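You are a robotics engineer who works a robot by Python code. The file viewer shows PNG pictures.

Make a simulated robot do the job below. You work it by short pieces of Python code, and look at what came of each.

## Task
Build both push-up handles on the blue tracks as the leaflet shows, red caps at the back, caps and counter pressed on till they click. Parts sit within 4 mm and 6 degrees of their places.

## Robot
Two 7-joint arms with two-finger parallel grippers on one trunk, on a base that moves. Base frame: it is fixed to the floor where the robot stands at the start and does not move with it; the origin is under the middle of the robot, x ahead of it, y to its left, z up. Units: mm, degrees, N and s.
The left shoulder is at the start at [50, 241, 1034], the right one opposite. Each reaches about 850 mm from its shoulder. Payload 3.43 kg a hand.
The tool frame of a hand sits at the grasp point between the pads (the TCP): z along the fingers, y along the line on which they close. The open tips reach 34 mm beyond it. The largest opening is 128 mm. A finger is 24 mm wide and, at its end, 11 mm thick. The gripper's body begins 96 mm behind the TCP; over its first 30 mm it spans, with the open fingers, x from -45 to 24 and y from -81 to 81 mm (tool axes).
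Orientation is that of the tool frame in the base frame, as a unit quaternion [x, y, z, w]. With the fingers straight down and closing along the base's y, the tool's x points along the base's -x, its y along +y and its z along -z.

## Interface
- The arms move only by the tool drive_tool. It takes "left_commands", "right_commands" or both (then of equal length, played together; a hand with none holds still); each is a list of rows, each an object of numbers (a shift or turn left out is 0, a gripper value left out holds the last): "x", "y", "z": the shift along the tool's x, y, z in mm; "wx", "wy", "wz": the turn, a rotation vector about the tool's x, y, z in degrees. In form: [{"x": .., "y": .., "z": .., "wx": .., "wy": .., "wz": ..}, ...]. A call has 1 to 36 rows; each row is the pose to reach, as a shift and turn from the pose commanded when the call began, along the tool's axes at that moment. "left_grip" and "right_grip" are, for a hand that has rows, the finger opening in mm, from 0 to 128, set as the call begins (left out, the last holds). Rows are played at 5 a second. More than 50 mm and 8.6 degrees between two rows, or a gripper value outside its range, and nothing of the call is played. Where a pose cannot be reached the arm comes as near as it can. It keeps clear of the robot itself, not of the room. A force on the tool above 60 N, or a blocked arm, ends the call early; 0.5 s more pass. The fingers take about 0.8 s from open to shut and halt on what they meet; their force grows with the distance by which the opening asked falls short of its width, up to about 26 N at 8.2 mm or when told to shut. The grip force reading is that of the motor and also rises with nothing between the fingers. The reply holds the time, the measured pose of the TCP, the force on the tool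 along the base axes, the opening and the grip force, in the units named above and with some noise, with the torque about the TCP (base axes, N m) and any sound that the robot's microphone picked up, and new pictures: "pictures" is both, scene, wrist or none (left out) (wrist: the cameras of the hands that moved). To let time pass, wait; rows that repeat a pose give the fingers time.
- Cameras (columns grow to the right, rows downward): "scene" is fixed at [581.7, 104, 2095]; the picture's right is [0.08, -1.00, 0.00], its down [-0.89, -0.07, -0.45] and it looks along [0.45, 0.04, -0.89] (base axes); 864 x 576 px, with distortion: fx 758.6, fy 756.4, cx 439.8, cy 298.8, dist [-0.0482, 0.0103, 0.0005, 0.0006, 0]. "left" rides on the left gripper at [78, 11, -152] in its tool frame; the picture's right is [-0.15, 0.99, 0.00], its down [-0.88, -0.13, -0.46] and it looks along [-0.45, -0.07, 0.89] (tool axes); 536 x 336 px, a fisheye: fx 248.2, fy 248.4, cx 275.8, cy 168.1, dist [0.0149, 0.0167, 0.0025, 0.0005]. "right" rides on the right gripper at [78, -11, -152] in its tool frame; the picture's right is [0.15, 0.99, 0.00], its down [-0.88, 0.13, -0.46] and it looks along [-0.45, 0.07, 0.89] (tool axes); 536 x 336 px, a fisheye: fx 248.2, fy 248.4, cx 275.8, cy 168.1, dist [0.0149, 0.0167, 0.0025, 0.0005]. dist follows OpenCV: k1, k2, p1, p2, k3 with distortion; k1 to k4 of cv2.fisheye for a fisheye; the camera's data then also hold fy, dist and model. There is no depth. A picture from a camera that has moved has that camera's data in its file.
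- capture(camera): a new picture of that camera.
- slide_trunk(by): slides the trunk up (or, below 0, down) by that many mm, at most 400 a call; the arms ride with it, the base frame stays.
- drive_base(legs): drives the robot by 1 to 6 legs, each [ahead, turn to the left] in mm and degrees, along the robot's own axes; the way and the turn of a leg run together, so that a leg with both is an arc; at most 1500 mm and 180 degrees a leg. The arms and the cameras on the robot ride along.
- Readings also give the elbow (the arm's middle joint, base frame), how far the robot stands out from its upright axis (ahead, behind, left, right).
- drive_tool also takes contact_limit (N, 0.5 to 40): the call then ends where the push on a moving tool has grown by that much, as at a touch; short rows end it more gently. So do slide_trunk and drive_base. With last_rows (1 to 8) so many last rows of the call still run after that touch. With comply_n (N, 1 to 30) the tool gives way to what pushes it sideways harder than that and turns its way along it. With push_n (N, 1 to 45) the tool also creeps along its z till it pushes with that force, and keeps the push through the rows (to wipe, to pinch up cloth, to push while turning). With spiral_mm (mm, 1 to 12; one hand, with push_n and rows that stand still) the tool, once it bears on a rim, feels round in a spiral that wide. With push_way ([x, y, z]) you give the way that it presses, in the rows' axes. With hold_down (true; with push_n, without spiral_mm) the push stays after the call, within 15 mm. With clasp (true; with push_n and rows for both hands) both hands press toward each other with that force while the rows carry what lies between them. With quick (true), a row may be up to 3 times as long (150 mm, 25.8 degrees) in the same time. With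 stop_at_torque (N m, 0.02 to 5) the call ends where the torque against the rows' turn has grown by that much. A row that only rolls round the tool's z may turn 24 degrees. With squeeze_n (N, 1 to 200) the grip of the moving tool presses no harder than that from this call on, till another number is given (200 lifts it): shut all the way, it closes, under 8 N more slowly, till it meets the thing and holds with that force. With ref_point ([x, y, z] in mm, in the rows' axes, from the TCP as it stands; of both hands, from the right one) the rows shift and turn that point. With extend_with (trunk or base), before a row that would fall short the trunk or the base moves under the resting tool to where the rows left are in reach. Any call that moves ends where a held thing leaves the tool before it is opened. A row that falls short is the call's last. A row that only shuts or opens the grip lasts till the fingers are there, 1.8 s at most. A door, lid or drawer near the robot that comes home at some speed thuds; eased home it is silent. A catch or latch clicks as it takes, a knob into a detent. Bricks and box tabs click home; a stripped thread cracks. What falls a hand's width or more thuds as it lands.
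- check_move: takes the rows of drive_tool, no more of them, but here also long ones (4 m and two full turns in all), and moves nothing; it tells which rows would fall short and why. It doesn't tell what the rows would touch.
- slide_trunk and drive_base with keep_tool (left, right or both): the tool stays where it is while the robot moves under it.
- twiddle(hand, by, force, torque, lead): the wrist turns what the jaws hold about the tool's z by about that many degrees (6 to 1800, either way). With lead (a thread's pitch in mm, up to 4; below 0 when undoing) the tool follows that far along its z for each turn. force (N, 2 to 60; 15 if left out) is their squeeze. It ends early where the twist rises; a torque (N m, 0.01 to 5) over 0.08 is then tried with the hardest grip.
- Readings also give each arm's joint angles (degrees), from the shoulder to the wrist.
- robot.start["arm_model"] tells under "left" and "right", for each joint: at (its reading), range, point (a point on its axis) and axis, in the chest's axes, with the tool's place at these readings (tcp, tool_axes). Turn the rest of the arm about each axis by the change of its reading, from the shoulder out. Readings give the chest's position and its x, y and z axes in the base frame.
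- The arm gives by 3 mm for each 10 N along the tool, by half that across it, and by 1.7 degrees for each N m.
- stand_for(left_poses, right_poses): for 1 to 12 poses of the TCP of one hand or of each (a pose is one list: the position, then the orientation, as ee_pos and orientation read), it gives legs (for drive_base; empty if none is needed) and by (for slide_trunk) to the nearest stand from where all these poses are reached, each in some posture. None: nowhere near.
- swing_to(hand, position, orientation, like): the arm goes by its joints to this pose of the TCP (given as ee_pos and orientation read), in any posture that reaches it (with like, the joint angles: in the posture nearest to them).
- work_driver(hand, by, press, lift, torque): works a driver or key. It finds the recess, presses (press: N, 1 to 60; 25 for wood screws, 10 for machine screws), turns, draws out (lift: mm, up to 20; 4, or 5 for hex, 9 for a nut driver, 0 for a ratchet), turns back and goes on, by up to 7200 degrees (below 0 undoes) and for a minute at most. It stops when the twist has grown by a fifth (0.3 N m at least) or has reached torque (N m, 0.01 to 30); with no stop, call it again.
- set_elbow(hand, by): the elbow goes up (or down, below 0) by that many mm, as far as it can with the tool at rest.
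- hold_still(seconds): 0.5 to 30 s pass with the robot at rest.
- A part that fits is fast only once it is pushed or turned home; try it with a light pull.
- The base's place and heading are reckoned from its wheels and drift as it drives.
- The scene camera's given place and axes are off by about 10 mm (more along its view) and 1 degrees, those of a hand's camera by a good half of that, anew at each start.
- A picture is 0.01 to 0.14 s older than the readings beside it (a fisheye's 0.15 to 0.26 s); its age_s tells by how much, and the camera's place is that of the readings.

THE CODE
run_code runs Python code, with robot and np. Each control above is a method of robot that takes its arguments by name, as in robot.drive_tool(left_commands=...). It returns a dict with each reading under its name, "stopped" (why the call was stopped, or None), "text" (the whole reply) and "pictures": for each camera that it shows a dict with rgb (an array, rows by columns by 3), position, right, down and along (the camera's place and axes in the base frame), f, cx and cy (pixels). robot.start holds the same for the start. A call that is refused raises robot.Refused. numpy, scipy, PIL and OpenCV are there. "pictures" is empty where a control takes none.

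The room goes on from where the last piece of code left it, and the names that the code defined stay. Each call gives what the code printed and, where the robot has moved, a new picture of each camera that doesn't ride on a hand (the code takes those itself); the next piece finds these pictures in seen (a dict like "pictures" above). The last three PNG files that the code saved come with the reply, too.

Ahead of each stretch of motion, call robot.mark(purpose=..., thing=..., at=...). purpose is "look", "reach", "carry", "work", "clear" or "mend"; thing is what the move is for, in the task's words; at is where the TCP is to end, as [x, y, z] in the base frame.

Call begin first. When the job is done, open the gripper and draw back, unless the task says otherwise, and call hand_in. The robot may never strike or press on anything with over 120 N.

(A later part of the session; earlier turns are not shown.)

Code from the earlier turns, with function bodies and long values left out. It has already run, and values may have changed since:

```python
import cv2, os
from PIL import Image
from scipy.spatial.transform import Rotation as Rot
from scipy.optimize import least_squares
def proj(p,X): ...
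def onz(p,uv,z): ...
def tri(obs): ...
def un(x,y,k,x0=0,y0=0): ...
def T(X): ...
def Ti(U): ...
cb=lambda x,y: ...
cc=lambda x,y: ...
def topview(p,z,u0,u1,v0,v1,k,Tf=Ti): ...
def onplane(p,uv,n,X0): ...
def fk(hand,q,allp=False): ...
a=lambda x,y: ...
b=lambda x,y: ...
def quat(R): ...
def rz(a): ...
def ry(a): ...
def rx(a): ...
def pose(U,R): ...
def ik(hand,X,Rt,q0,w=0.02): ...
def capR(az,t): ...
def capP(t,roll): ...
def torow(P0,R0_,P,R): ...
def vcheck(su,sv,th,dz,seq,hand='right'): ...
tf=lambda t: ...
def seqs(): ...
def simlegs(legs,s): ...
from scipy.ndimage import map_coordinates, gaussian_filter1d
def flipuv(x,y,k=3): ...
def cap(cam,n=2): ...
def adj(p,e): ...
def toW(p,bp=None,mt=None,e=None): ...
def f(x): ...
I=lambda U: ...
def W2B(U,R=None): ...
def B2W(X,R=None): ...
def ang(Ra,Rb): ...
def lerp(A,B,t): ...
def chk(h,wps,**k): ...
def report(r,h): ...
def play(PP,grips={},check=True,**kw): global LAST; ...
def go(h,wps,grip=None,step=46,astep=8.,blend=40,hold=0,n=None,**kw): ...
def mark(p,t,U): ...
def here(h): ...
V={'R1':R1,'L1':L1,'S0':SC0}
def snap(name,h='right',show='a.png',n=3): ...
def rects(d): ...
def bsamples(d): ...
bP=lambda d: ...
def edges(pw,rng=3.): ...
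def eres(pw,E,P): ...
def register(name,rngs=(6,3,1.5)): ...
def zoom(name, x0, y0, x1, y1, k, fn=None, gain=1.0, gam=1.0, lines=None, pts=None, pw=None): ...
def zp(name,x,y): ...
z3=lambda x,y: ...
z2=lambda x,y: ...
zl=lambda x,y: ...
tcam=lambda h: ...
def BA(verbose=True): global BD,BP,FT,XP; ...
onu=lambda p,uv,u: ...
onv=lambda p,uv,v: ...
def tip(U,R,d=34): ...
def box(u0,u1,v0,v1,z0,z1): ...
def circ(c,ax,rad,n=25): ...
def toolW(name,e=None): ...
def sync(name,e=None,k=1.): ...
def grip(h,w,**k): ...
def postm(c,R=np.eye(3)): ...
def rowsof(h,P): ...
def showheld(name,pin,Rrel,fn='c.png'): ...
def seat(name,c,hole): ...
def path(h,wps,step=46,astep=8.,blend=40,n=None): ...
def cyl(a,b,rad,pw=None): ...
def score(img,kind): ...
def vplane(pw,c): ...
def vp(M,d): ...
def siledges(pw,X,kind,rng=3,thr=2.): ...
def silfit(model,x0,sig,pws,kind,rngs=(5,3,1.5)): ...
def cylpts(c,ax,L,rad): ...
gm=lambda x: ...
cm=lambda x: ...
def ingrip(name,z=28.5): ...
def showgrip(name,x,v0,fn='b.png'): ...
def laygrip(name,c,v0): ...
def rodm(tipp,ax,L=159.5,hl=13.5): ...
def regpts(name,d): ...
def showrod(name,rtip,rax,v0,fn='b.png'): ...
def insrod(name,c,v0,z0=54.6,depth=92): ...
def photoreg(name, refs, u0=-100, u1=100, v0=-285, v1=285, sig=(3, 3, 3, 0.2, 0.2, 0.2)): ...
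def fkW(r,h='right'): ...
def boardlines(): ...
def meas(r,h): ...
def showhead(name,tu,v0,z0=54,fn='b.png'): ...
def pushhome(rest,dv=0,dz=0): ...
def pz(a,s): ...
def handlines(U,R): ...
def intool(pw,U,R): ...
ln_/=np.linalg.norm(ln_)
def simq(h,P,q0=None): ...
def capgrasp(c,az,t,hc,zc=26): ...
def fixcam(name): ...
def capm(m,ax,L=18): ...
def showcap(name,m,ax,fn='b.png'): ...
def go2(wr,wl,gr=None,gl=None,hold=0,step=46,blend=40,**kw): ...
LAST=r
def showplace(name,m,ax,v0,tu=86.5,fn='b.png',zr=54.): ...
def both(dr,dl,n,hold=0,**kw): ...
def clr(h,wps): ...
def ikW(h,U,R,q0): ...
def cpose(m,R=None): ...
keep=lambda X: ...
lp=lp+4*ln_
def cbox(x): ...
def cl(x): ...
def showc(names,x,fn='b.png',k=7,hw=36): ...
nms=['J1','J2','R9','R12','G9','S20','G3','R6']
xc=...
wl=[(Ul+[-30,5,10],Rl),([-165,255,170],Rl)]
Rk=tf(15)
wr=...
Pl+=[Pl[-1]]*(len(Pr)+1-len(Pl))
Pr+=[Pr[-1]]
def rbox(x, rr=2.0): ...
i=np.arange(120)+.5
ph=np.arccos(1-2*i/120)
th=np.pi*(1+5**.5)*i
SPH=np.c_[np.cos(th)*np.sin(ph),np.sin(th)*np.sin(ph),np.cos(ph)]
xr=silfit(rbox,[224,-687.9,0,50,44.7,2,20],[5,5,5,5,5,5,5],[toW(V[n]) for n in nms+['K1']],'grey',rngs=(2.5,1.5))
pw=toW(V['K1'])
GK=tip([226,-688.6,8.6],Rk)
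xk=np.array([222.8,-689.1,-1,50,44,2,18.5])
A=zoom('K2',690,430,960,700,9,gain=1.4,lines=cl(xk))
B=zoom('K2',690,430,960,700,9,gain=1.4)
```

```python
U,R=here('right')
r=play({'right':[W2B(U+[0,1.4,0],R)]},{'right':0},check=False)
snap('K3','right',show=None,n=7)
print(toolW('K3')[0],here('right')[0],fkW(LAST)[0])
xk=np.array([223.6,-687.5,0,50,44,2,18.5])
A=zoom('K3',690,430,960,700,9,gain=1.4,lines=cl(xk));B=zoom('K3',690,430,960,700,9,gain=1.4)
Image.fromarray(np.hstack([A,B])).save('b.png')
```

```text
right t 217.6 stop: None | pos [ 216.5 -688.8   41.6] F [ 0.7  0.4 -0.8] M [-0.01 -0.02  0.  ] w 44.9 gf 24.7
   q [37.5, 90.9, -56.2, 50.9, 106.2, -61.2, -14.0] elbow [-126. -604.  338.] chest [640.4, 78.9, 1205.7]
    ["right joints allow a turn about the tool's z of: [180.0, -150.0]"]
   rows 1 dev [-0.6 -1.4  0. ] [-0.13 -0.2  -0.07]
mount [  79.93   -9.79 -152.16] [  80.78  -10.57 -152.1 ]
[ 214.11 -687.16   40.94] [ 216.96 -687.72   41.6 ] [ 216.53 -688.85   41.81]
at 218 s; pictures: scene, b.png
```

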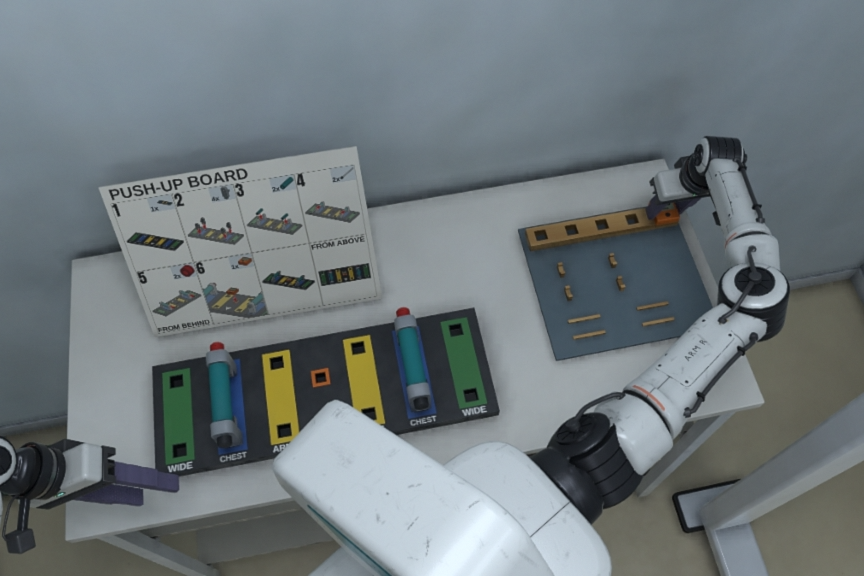

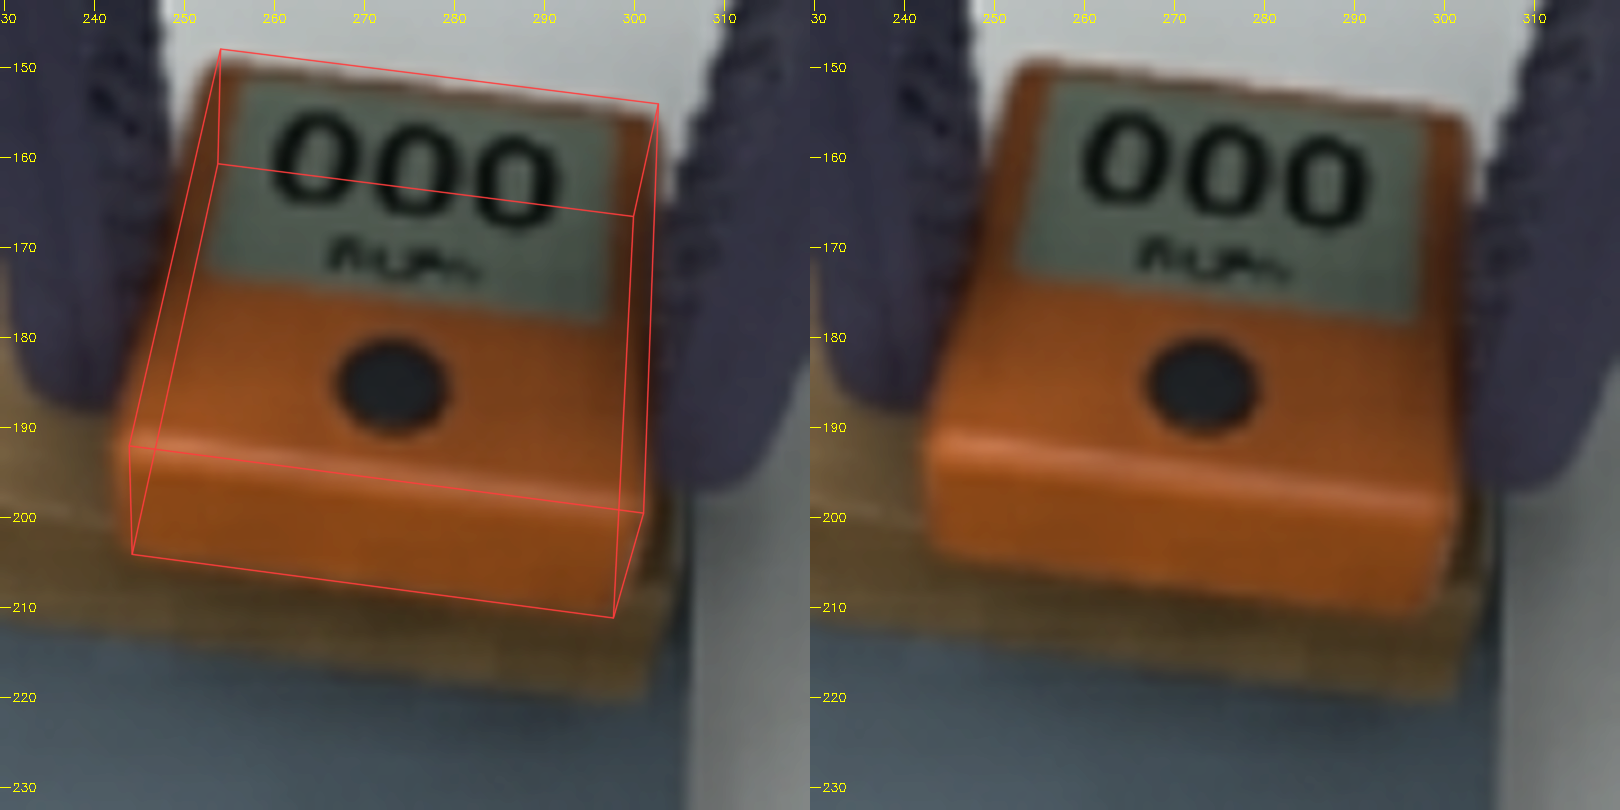

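```python
pw=toW(V['K3'])
L=[]
for v in(-447.2,-507.2,-567.2,-627.2):
    L+=box(223.2-12,223.2+12,v-12,v+12,1.6,1.6)[:1]
xk=np.array([223.3,-687.1,0,50,46,1.8,18.5])
Image.fromarray(zoom('K3',100,400,960,680,6,gain=1.4,lines=L+cl(xk))).save('b.png')
Ut,Rt=toolW('K3');kc=Rt.T@(np.array([xk[0],xk[1],xk[5]])-Ut);kR=Rt.T.copy();print(kc,Rot.from_matrix(Rt@Rk.T).as_rotvec(degrees=True))
Um,Rm=B2W(*meas(LAST,'right'));print(Rot.from_matrix(Rm@Rk.T).as_rotvec(degrees=True))
kt=kc+[-1,0,.6];kt[1]=0
kpose=lambda p:(np.array(p,float)-Rk@kt,Rk)
U,R=here('right')
wr=[(U+[0,0,60],R),kpose([120,-400,125]),kpose([35,-110,128]),kpose([20,0,100]),kpose([20,0,32])]
print(chk('right',wr+[kpose([20,0,-3])]));clr('right',wr)
```

```text
[ 1.34  0.15 40.18] [-0.11 -0.11 -0.06]
[-0.14 -0.25 -0.06]
every row is in reach
[ 217. -688.   60.] [  39.   92.  -55.   52.  104.  -64.  -13. -129. -606.  342.] leaf 160.0 Hv -671.0 zmin 23.6
[ 214. -681.   94.] [  41.   95.  -52.   56.  102.  -68.  -10. -138. -611.  355.] leaf 179.0 Hv -665.0 zmin 57.7
[ 200. -643.  111.] [  40.  101.  -53.   69.  103.  -66.   -1. -158. -619.  381.] leaf 200.0 Hv -627.0 zmin 75.4
[ 185. -602.  120.] [  40.  105.  -53.   81.  101.  -65.    8. -172. -622.  398.] leaf 218.0 Hv -586.0 zmin 84.4
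[ 170. -561.  129.] [  40.  108.  -52.   91.   99.  -65.   17. -181. -623.  409.] leaf 236.0 Hv -545.0 zmin 93.4
[ 154. -520.  138.] [  39.  109.  -49.  100.   96.  -66.   26. -185. -623.  415.] leaf 254.0 Hv -503.0 zmin 102.4
[ 139. -479.  147.] [  39.  109.  -45.  107.   94.  -69.   35. -183. -622.  415.] leaf 271.0 Hv -462.0 zmin 111.4
[ 124. -437.  156.] [  38.  106.  -40.  114.   91.  -74.   43. -175. -621.  408.] leaf 289.0 Hv -421.0 zmin 120.4
[ 109. -396.  163.] [  37.  101.  -33.  119.   88.  -80.   52. -156. -616.  388.] leaf 305.0 Hv -379.0 zmin 127.0
[  96. -353.  165.] [  37.   90.  -27.  123.   83.  -91.   60. -124. -603.  346.] leaf 318.0 Hv -337.0 zmin 129.0
[  83. -310.  165.] [  42.   77.  -26.  125.   77. -104.   67.  -87. -572.  294.] leaf 329.0 Hv -293.0 zmin 129.5
[  71. -267.  166.] [  49.   66.  -30.  126.   73. -113.   74.  -55. -529.  262.] leaf 340.0 Hv -250.0 zmin 129.9
[  58. -224.  166.] [  54.   56.  -35.  126.   70. -119.   80.  -30. -483.  245.] leaf 351.0 Hv -207.0 zmin 130.4
[  45. -181.  167.] [  58.   47.  -40.  124.   67. -123.   86.  -12. -436.  235.] leaf 362.0 Hv -164.0 zmin 130.8
[  33. -138.  167.] [  61.   38.  -45.  121.   65. -125.   90.   -2. -388.  231.] leaf 373.0 Hv -121.0 zmin 131.0
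[ 23. -94. 163.] [  64.   30.  -49.  117.   61. -125.   93.    2. -345.  230.] leaf 380.0 Hv -78.0 zmin 126.6
[ 17. -51. 152.] [  65.   23.  -53.  111.   58. -124.   95.   -0. -307.  229.] leaf 380.0 Hv -35.0 zmin 116.5
[ 11. -11. 135.] [  66.   18.  -57.  104.   54. -121.   95.   -7. -275.  226.] leaf 376.0 Hv 5.0 zmin 98.9
[ 10.   0. 105.] [  63.   17.  -60.  102.   51. -117.   95.  -13. -273.  214.] leaf 363.0 Hv 16.0 zmin 68.9
[10.  0. 85.] [  61.   17.  -61.  102.   49. -115.   94.  -16. -278.  205.] leaf 353.0 Hv 16.0 zmin 48.8
[10.  0. 75.] [  61.   18.  -62.  102.   48. -113.   94.  -17. -281.  200.] leaf 348.0 Hv 16.0 zmin 38.6
[10.  0. 71.] [  60.   18.  -62.  102.   48. -113.   94.  -18. -281.  199.] leaf 346.0 Hv 16.0 zmin 35.5
at 218 s; pictures: scene, b.png
```

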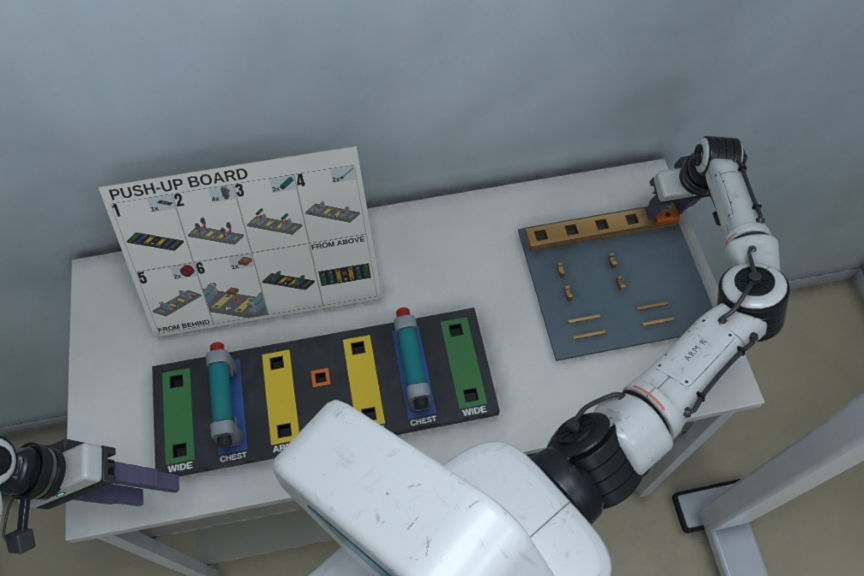

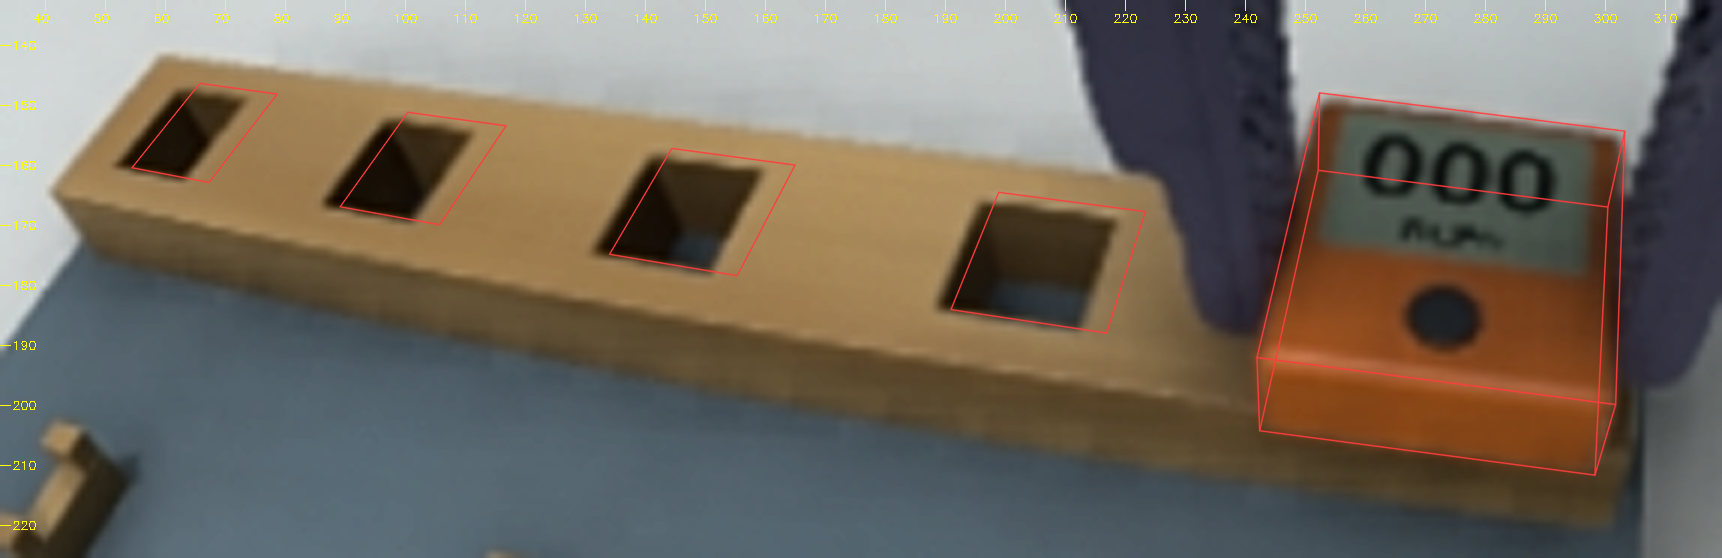

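```python
def seg_edges(pw,segs,rng=3,thr=1.,trim=.2,npt=6):
    img=pw['rgb'].astype(float)@[.3,.59,.11];ts=np.arange(-rng-3,rng+3.01,.25);out=[]
    for i,(a,b) in enumerate(segs):
        for t in np.linspace(trim,1-trim,npt):
            uv=proj(pw,np.array([a+(b-a)*t,a+(b-a)*(t+.02)]));tg=uv[1]-uv[0];tg/=np.linalg.norm(tg);n=np.array([-tg[1],tg[0]])
            q=uv[0]+ts[:,None]*n
            if q.min()<1 or q[:,0].max()>img.shape[1]-2 or q[:,1].max()>img.shape[0]-2: continue
            dg=np.abs(gaussian_filter1d(map_coordinates(img,[q[:,1],q[:,0]],order=1),3,order=1));k=12+np.argmax(dg[12:-12])
            if k in(12,len(ts)-13) or dg[k]<thr: continue
            s=ts[k]+.125*(dg[k-1]-dg[k+1])/(dg[k-1]-2*dg[k]+dg[k+1]);out.append((i,t,*(uv[0]+s*n),*n))
    return np.array(out).reshape(-1,6)
def seg_res(pw,segs,E):
    S=np.array(segs)[E[:,0].astype(int)];X=S[:,0]+(S[:,1]-S[:,0])*E[:,1:2]
    return ((proj(pw,X)-E[:,2:4])*E[:,4:]).sum(1)
def rack(y):
    o=[]
    for i in range(4):
        P=[np.array([y[0],y[1],y[2]])+rz(y[3])@[sx*y[5],i*y[4]+sy*y[5],0] for sx,sy in((-1,-1),(1,-1),(1,1),(-1,1),(-1,-1))]
        o+=[(P[j],P[j+1]) for j in range(4)]
    return o
snap('S21','scene',show=None,n=5)
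vs=['K2','K3','J2','J3','S21'];y=np.array([223,-624.5,2,0,61,11.3]);es=np.zeros((len(vs),6))
gv=lambda n,e:toW(V[n],e=np.array(V[n].get('e',np.zeros(6)))+e)
for rg in(4,2.5,1.5):
    EE=[seg_edges(gv(n,e),rack(y),rg) for n,e in zip(vs,es)]
    def f(z):
        e=z[6:].reshape(-1,6);r_=np.concatenate([seg_res(gv(n,e_),rack(z[:6]),E) for n,e_,E in zip(vs,e,EE)]);c=rg/4
        return np.r_[np.sign(r_)*c*np.sqrt(np.log1p((r_/c)**2)),(e/[1,1,1,.12,.12,.12]).ravel()*.6]
    so=least_squares(f,np.r_[y,es.ravel()]);y=so.x[:6];es=so.x[6:].reshape(-1,6)
print(y,so.fun.std());print(es,[len(E) for E in EE])
pw=gv('K3',es[1]);print(toolW('K3',es[1])[0])
Image.fromarray(zoom('K3',100,400,960,680,6,gain=1.4,lines=[np.array(s) for s in rack(y)],pw=pw)).save('b.png')
```

```text
[ 221.33 -624.82    3.27    0.12   59.91   10.94] 0.13428667871264516
[[-0.03 -0.57  0.34  0.03 -0.01 -0.01]
 [ 0.25  0.37  1.36 -0.02 -0.07 -0.03]
 [ 0.03  0.28 -1.13  0.02 -0.07  0.  ]
 [ 0.85 -0.9  -0.27  0.05  0.01  0.11]
 [ 0.    0.1   0.05 -0.04 -0.01  0.01]] [96, 96, 96, 96, 96]
[ 215.32 -686.98   40.23]
at 218 s; pictures: b.png
```

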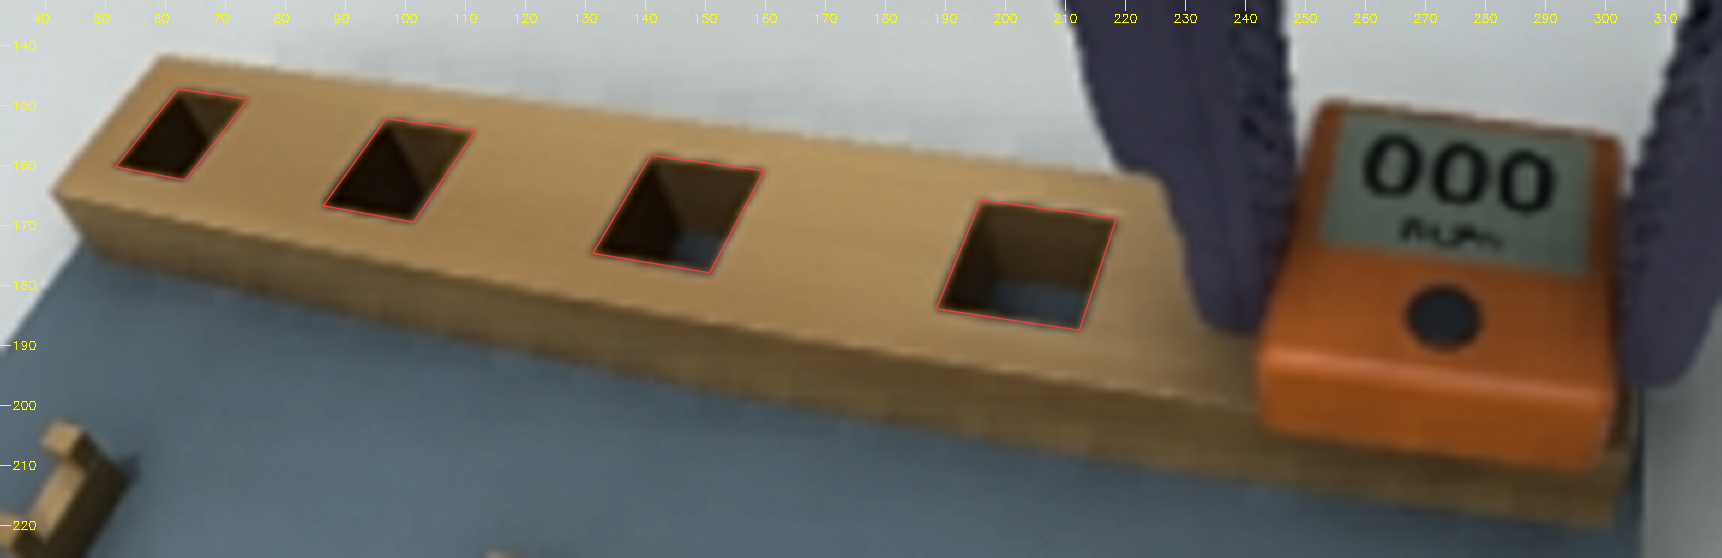

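```python
pws=[gv(n,e) for n,e in zip(vs,es)]
xr=silfit(rbox,[222.6,-687,0,50,46,3.3,19],[5,5,5,5,.05,.01,5],pws+[toW(V['R9'])],'grey',rngs=(2,1.5))
xk=silfit(rbox,[222.6,-687,0,xr[3],46,3.3,xr[6]],[5,.1,.1,.01,.01,.01,.01],[pws[1]],'grey',rngs=(2,1.5))
Ut,Rt=toolW('K3',es[1]);kc=Rt.T@(np.array([xk[0],xk[1],xk[5]])-Ut);kR=Rt.T.copy();print(kc)
KL=[(np.array(l)-Ut)@Rt for l in cl(xk)]
def showk(name,fn='c.png',extra=[]):
    tc=tcam('right');A=zoom(name,690,430,960,760,8,gain=1.5,lines=KL+extra,pw=tc);B=zoom(name,690,430,960,760,8,gain=1.5);Image.fromarray(np.hstack([A,B])).save(fn)
showk('K3')
```

```text
fit [ 222.88 -687.02   -0.01   50.65   45.98    3.3    19.32] n [145, 130, 80, 75, 17, 104] rms 0.36
fit [ 222.78 -687.     -0.     50.65   46.      3.3    19.32] n [129] rms 0.23
[ 2.44  0.1  37.6 ]
at 218 s; pictures: c.png
```

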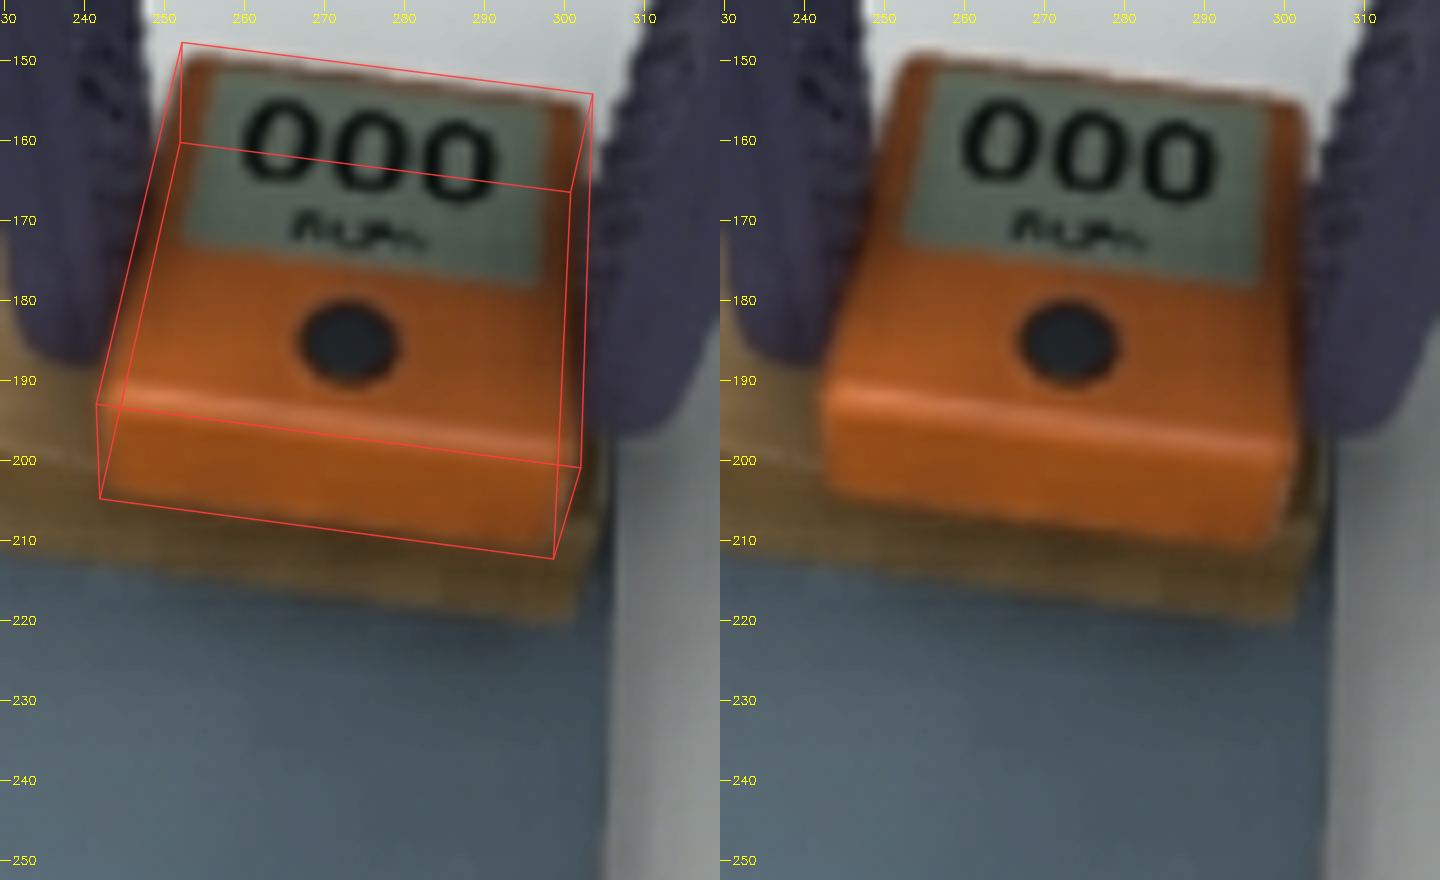

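```python
kt=kc+[-1,0,.6];kt[1]=0
U,R=here('right')
wr=[(U+[0,0,66],R),kpose([120,-400,118]),kpose([35,-110,120]),kpose([20,0,95]),kpose([20,0,30])]
P=[W2B(U+[0,0,5],R)]+path('right',wr);P+=[P[-1]]*2
mark('carry','counter',kpose([20,0,0])[0])
r=play({'right':P},{})
snap('K4','right',show='a.png',n=7);register('K4');showk('K4')
def kplace(name):
    Uh,Rh=toolW(name,V[name]['efree']);Uf,Rf=B2W(*meas(LAST,'right'))
    print('counter',Uh+Rh@kc,Rot.from_matrix(Rh@kR).as_rotvec(degrees=True),'fk',Uf+Rf@kt);return Uh+Rh@kc
c=kplace('K4')
snap('L12','left',show='b.png',n=7)
```

```text
right t 223.0 stop: None | pos [12.4  0.2 67.2] F [ 0.8 -0.1 -0.5] M [0.02 0.02 0.02] w 44.9 gf 26.1
   q [81.6, 23.6, -88.2, 101.2, 67.8, -93.8, 105.4] elbow [  14. -296.  298.] chest [640.4, 78.9, 1206.1]
    ["right joints allow a turn about the tool's z of: [80.0, -280.0]"]
   rows 25 dev [ 0.9  0.2 -0. ] [0.19 0.17 0.18]
mount [  79.86   -9.9  -150.68] [  78.8   -10.34 -150.62]
K4 edges 316 of 323 rms 0.17 e [-1.24  1.29  1.12 -0.01 -0.09  0.07] bias 0.24
counter [19.6   0.53 28.32] [0.26 0.41 0.2 ] fk [20.79  0.39 29.94]
mount [  78.     12.12 -152.04] [  77.06   12.35 -151.84]
at 223 s; pictures: scene, a.png, c.png, b.png
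```

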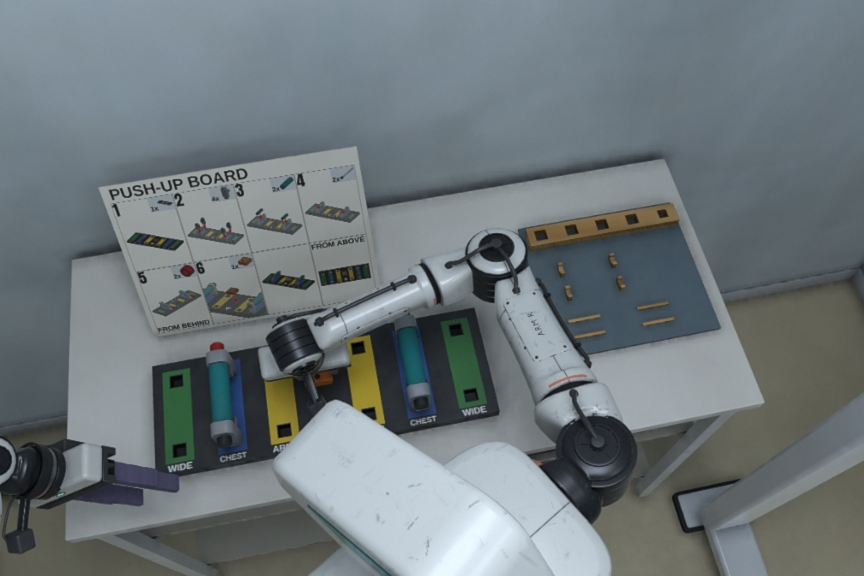

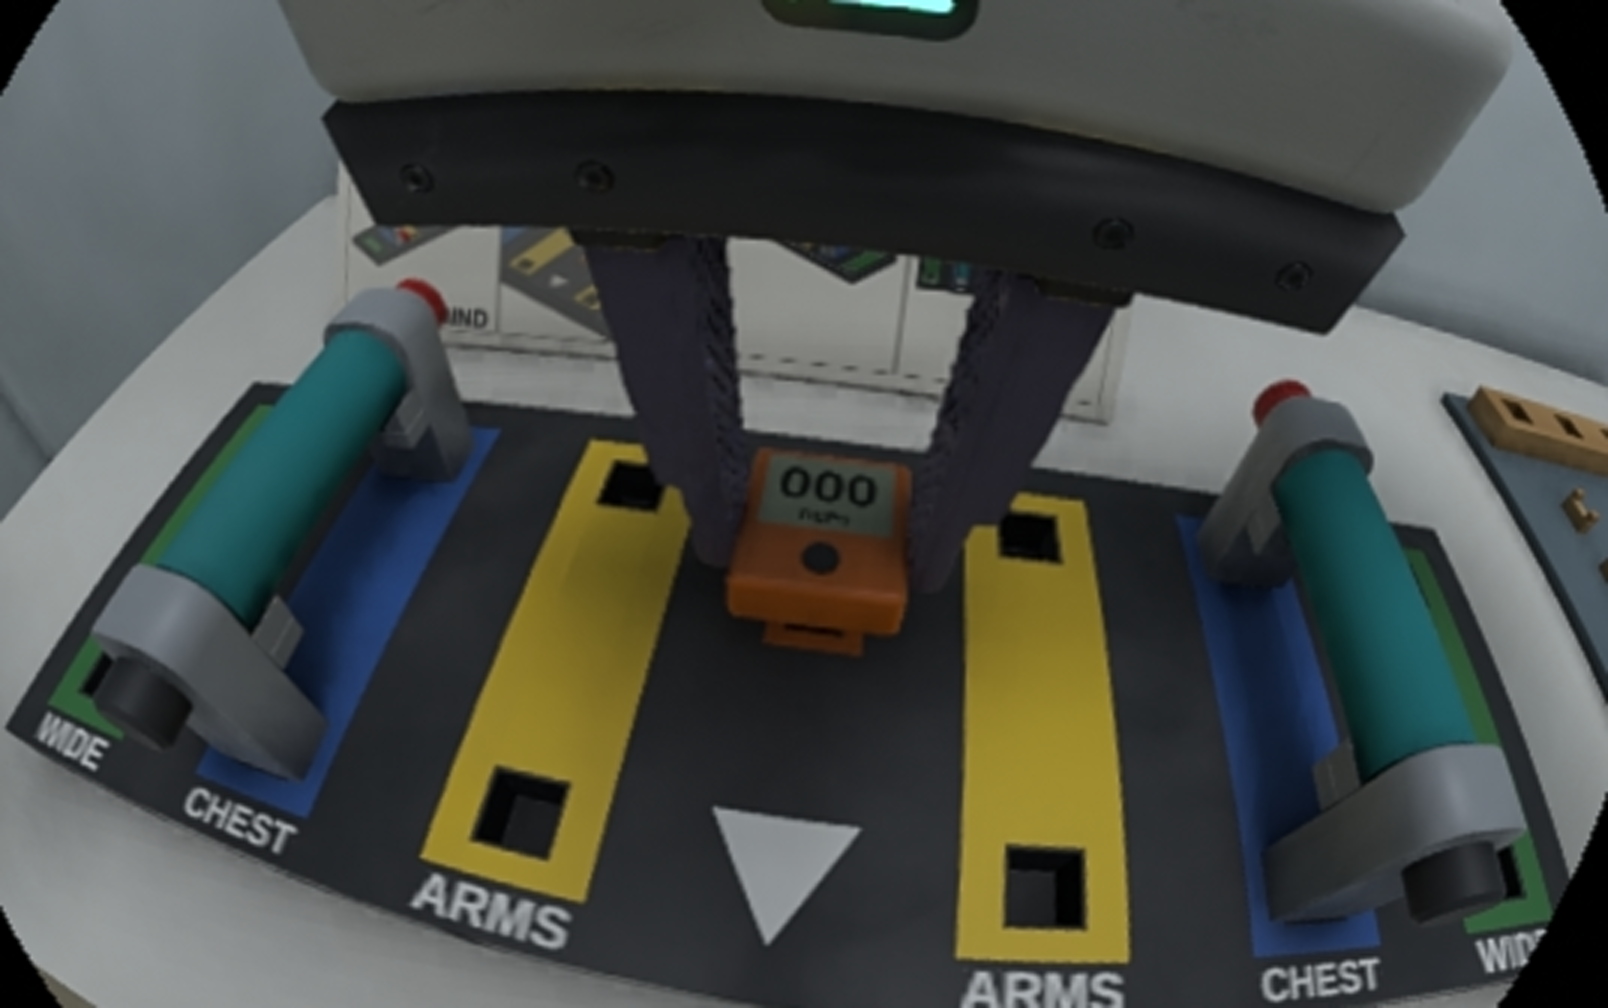

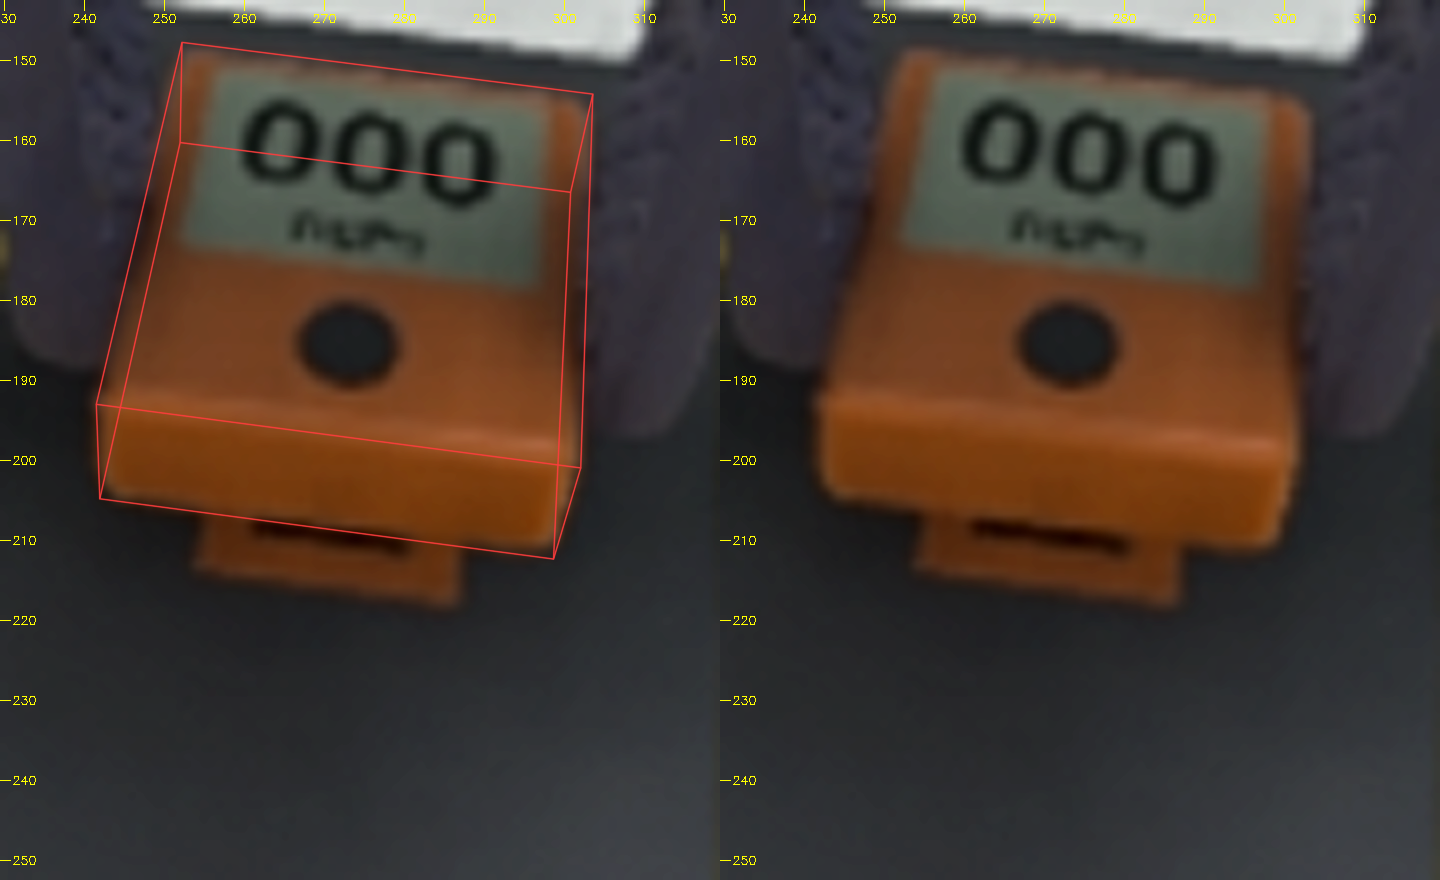

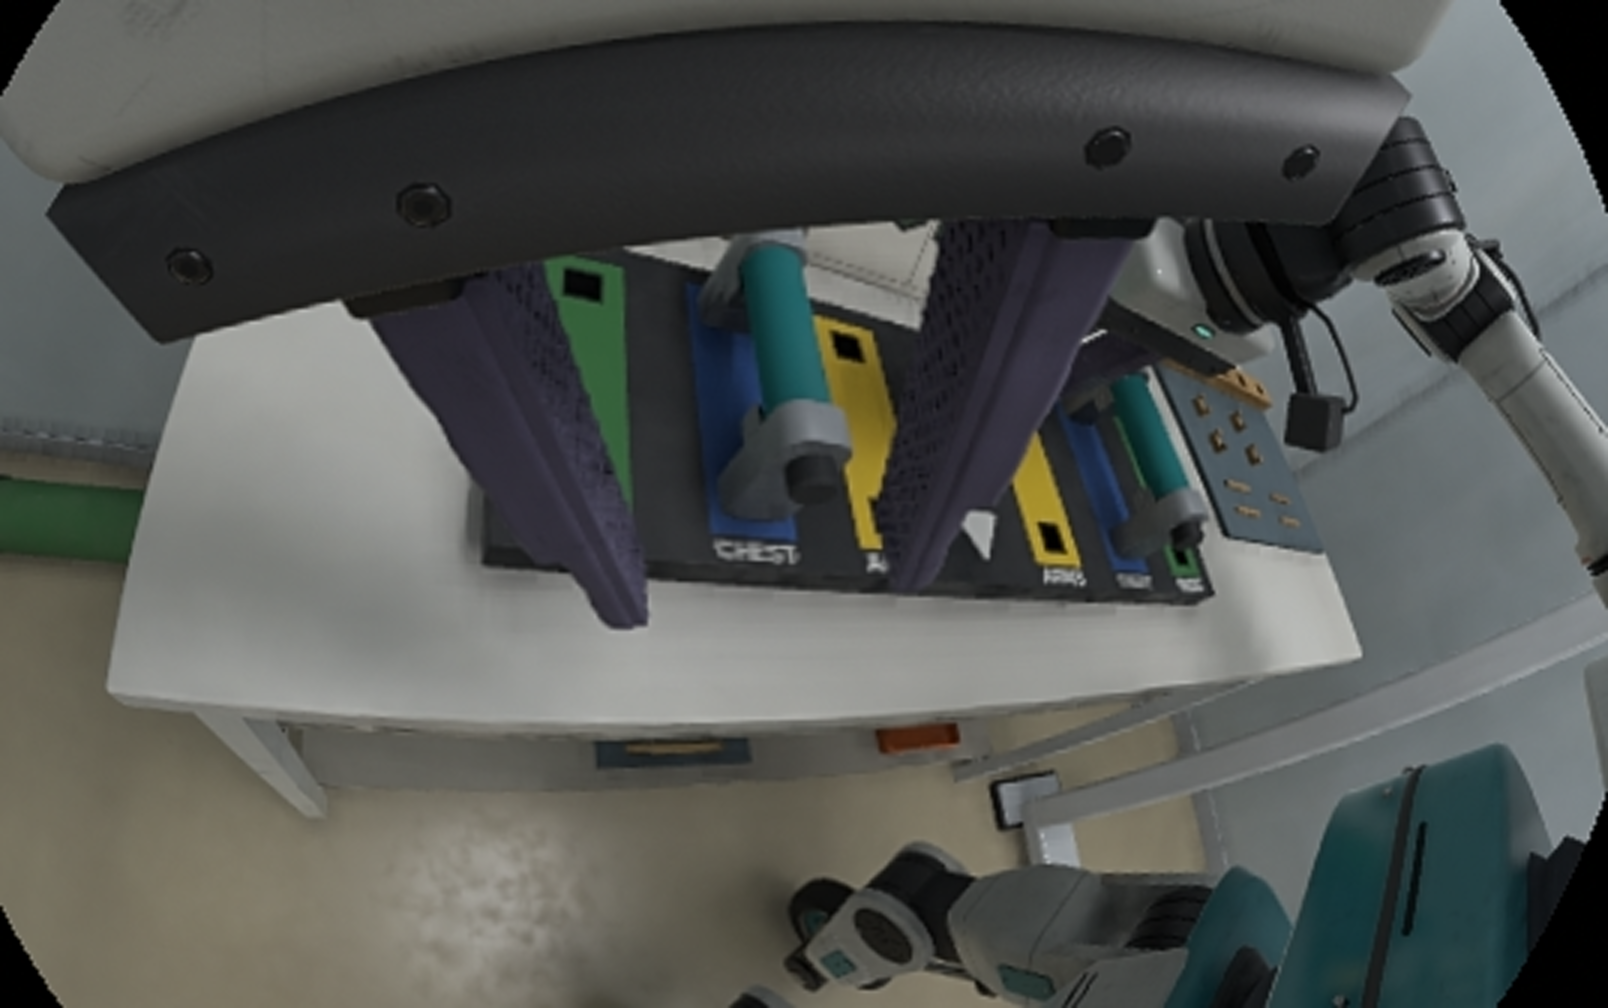

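```python
snap('S22','scene',show=None,n=7)
L=[np.array(s) for s in rack(y)]+box(222.8-9.2,222.8+9.2,-687-9.2,-687+9.2,3.3,3.3)[:1]
zoom('S22',610,195,690,240,14,'a.png',lines=L,pw=gv('S22',es[4]))
up=np.array([ln_[2],0,-ln_[0]]);o=[]
for nm in('J4','S22'):
    pw=toW(V[nm],e=V[nm].get('efree'))
    vv,ss=np.meshgrid(np.arange(185,-135,-.2),np.arange(150,10,-.2))
    X=lp+ss[...,None]*up+vv[...,None]*np.array([0,1.,0]);uv=proj(pw,X.reshape(-1,3)).reshape(*vv.shape,2).astype(np.float32)
    o.append(np.clip(cv2.remap(V[nm]['rgb'],uv[...,0],uv[...,1],cv2.INTER_CUBIC)*(2.2 if nm=='J4' else 1.5),0,255).astype(np.uint8))
Image.fromarray(np.vstack(o)).save('b.png')
```

```text
at 223 s; pictures: a.png, b.png
```

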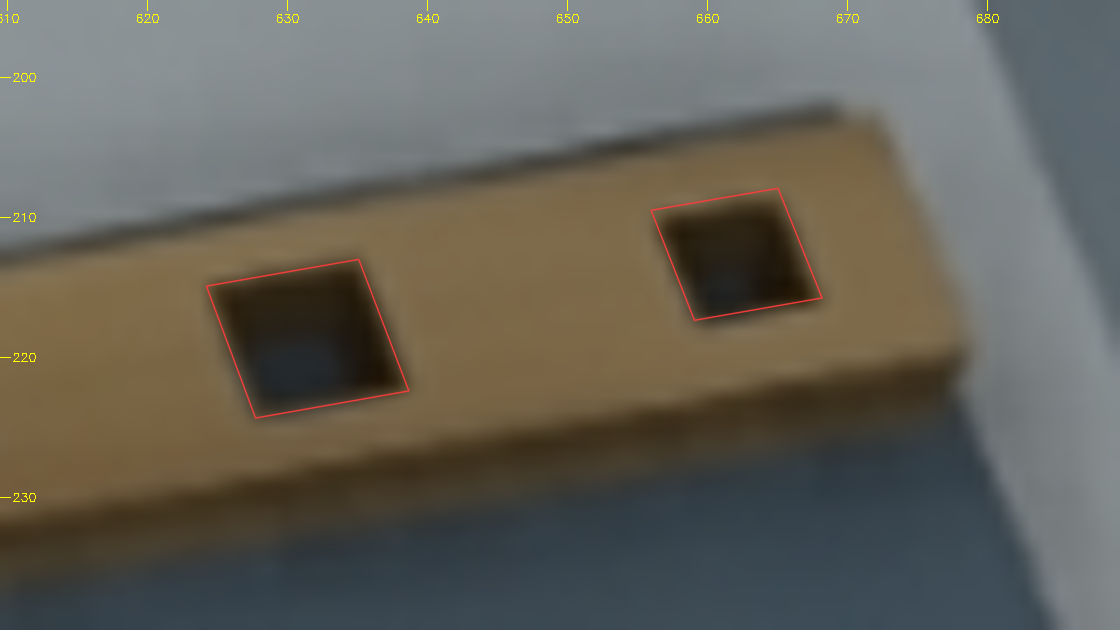

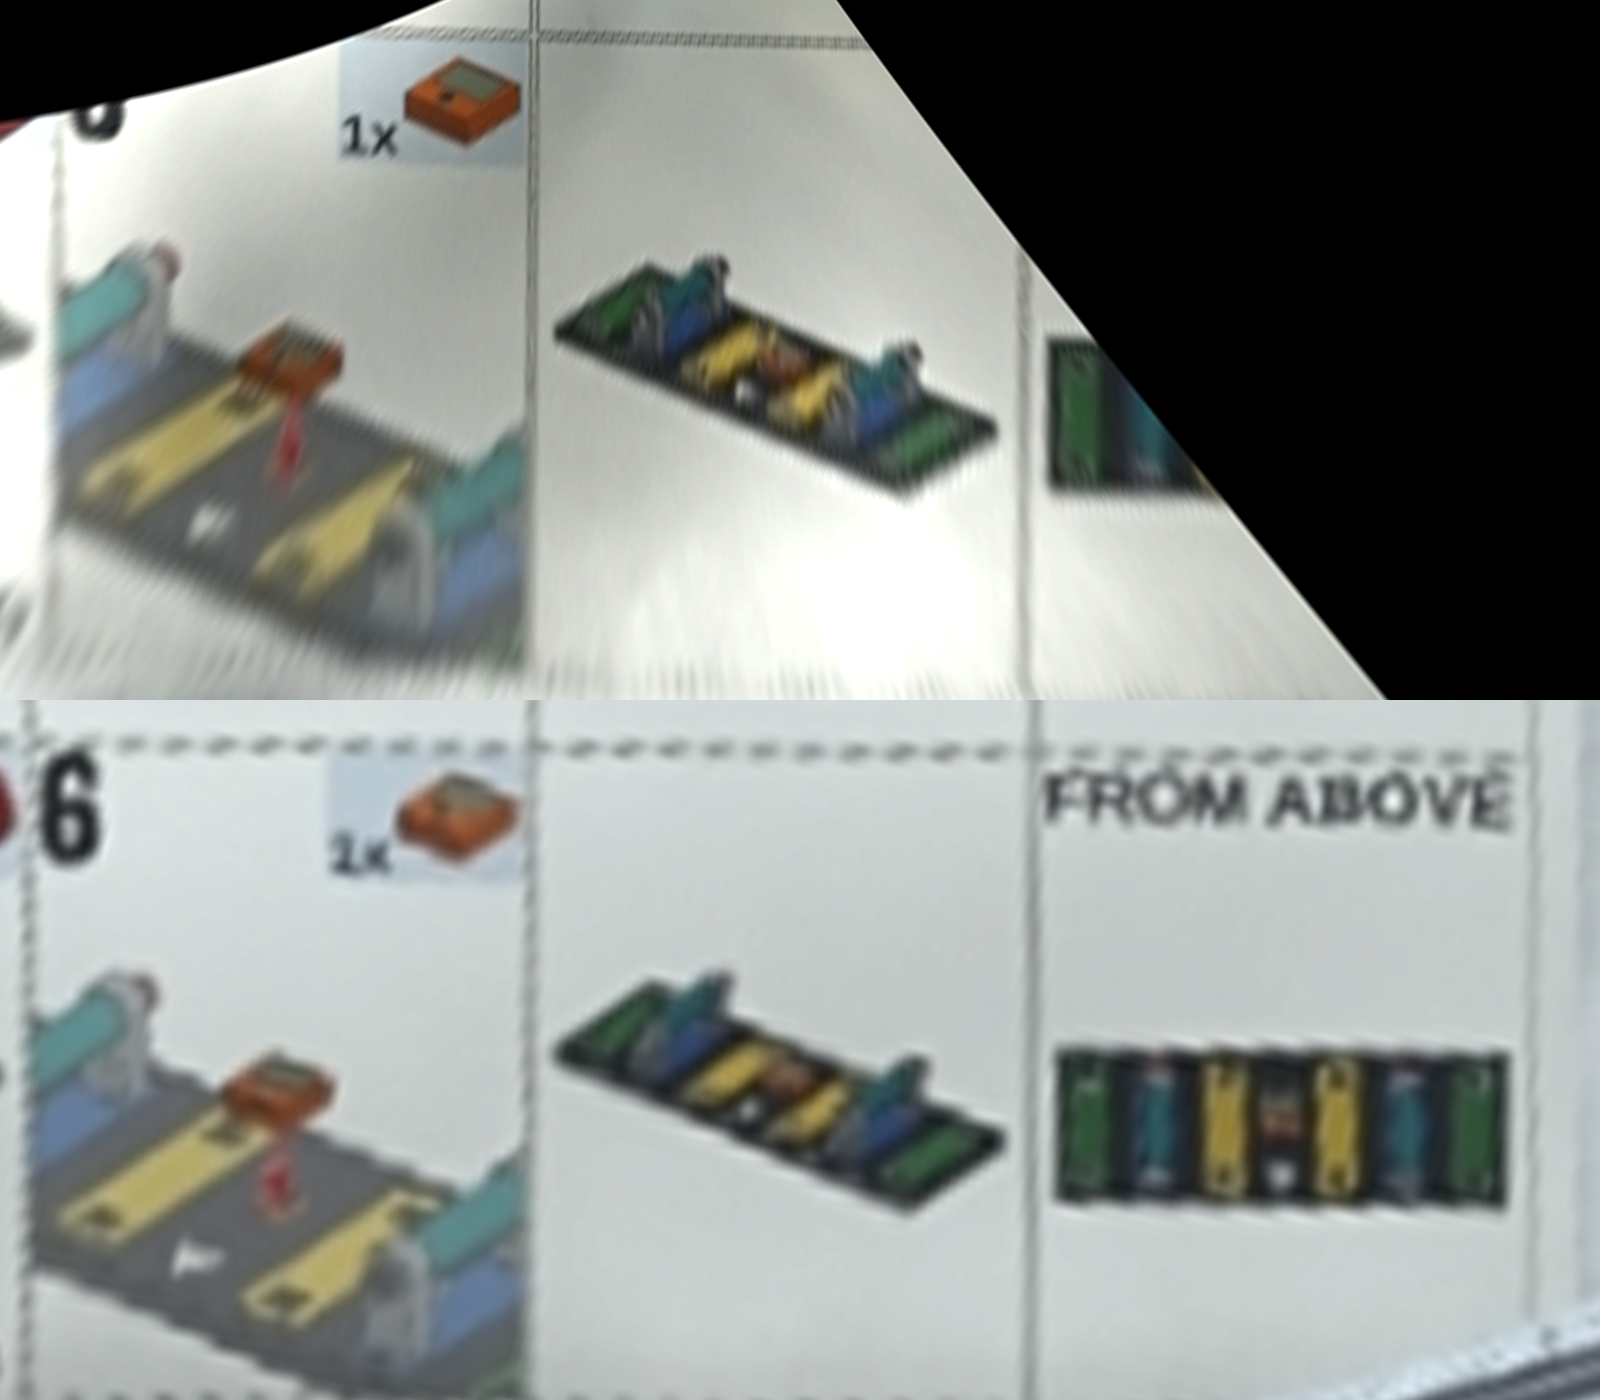

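```python
U,R=here('right');R2=Rot.from_rotvec([-.2,-.3,-.15],degrees=True).as_matrix()@R
U0=U+R@kt-R2@kt+[.7,-.5,0]
P=[W2B(U0+[0,0,-d],R2) for d in(4,8.5,12.5,16,19,22,24.5,26.5,28,29.5,30.5,30.5)]
mark('work','counter',kpose([20,0,0])[0])
r=play({'right':P},{},contact_limit=8)
snap('K5','right',show='a.png',n=7);register('K5');showk('K5');c=kplace('K5')
```

```text
right t 225.5 stop: None | pos [13.6 -0.4 38.8] F [ 0.3 -0.7  3.8] M [-0.1   0.06  0.  ] w 44.9 gf 25.5
   q [78.8, 23.2, -90.1, 100.0, 64.3, -91.7, 106.2] elbow [  12. -293.  283.] chest [640.2, 78.6, 1206.2]
    ["right joints allow a turn about the tool's z of: [80.0, -280.0]", 'heard: snap']
   rows 12 dev [ 1.4 -0.1  2.1] [ 0.16 -0.15 -0.33]
mount [  79.12   -9.78 -151.73] [  77.65   -9.56 -153.12]
K5 edges 236 of 240 rms 0.19 e [-1.39  0.62  0.98 -0.02  0.09  0.01] bias 0.26
counter [21.01  0.1   0.73] [ 0.18 -0.15 -0.34] fk [22.38 -0.46  1.56]
at 226 s; pictures: scene, a.png, c.png
```

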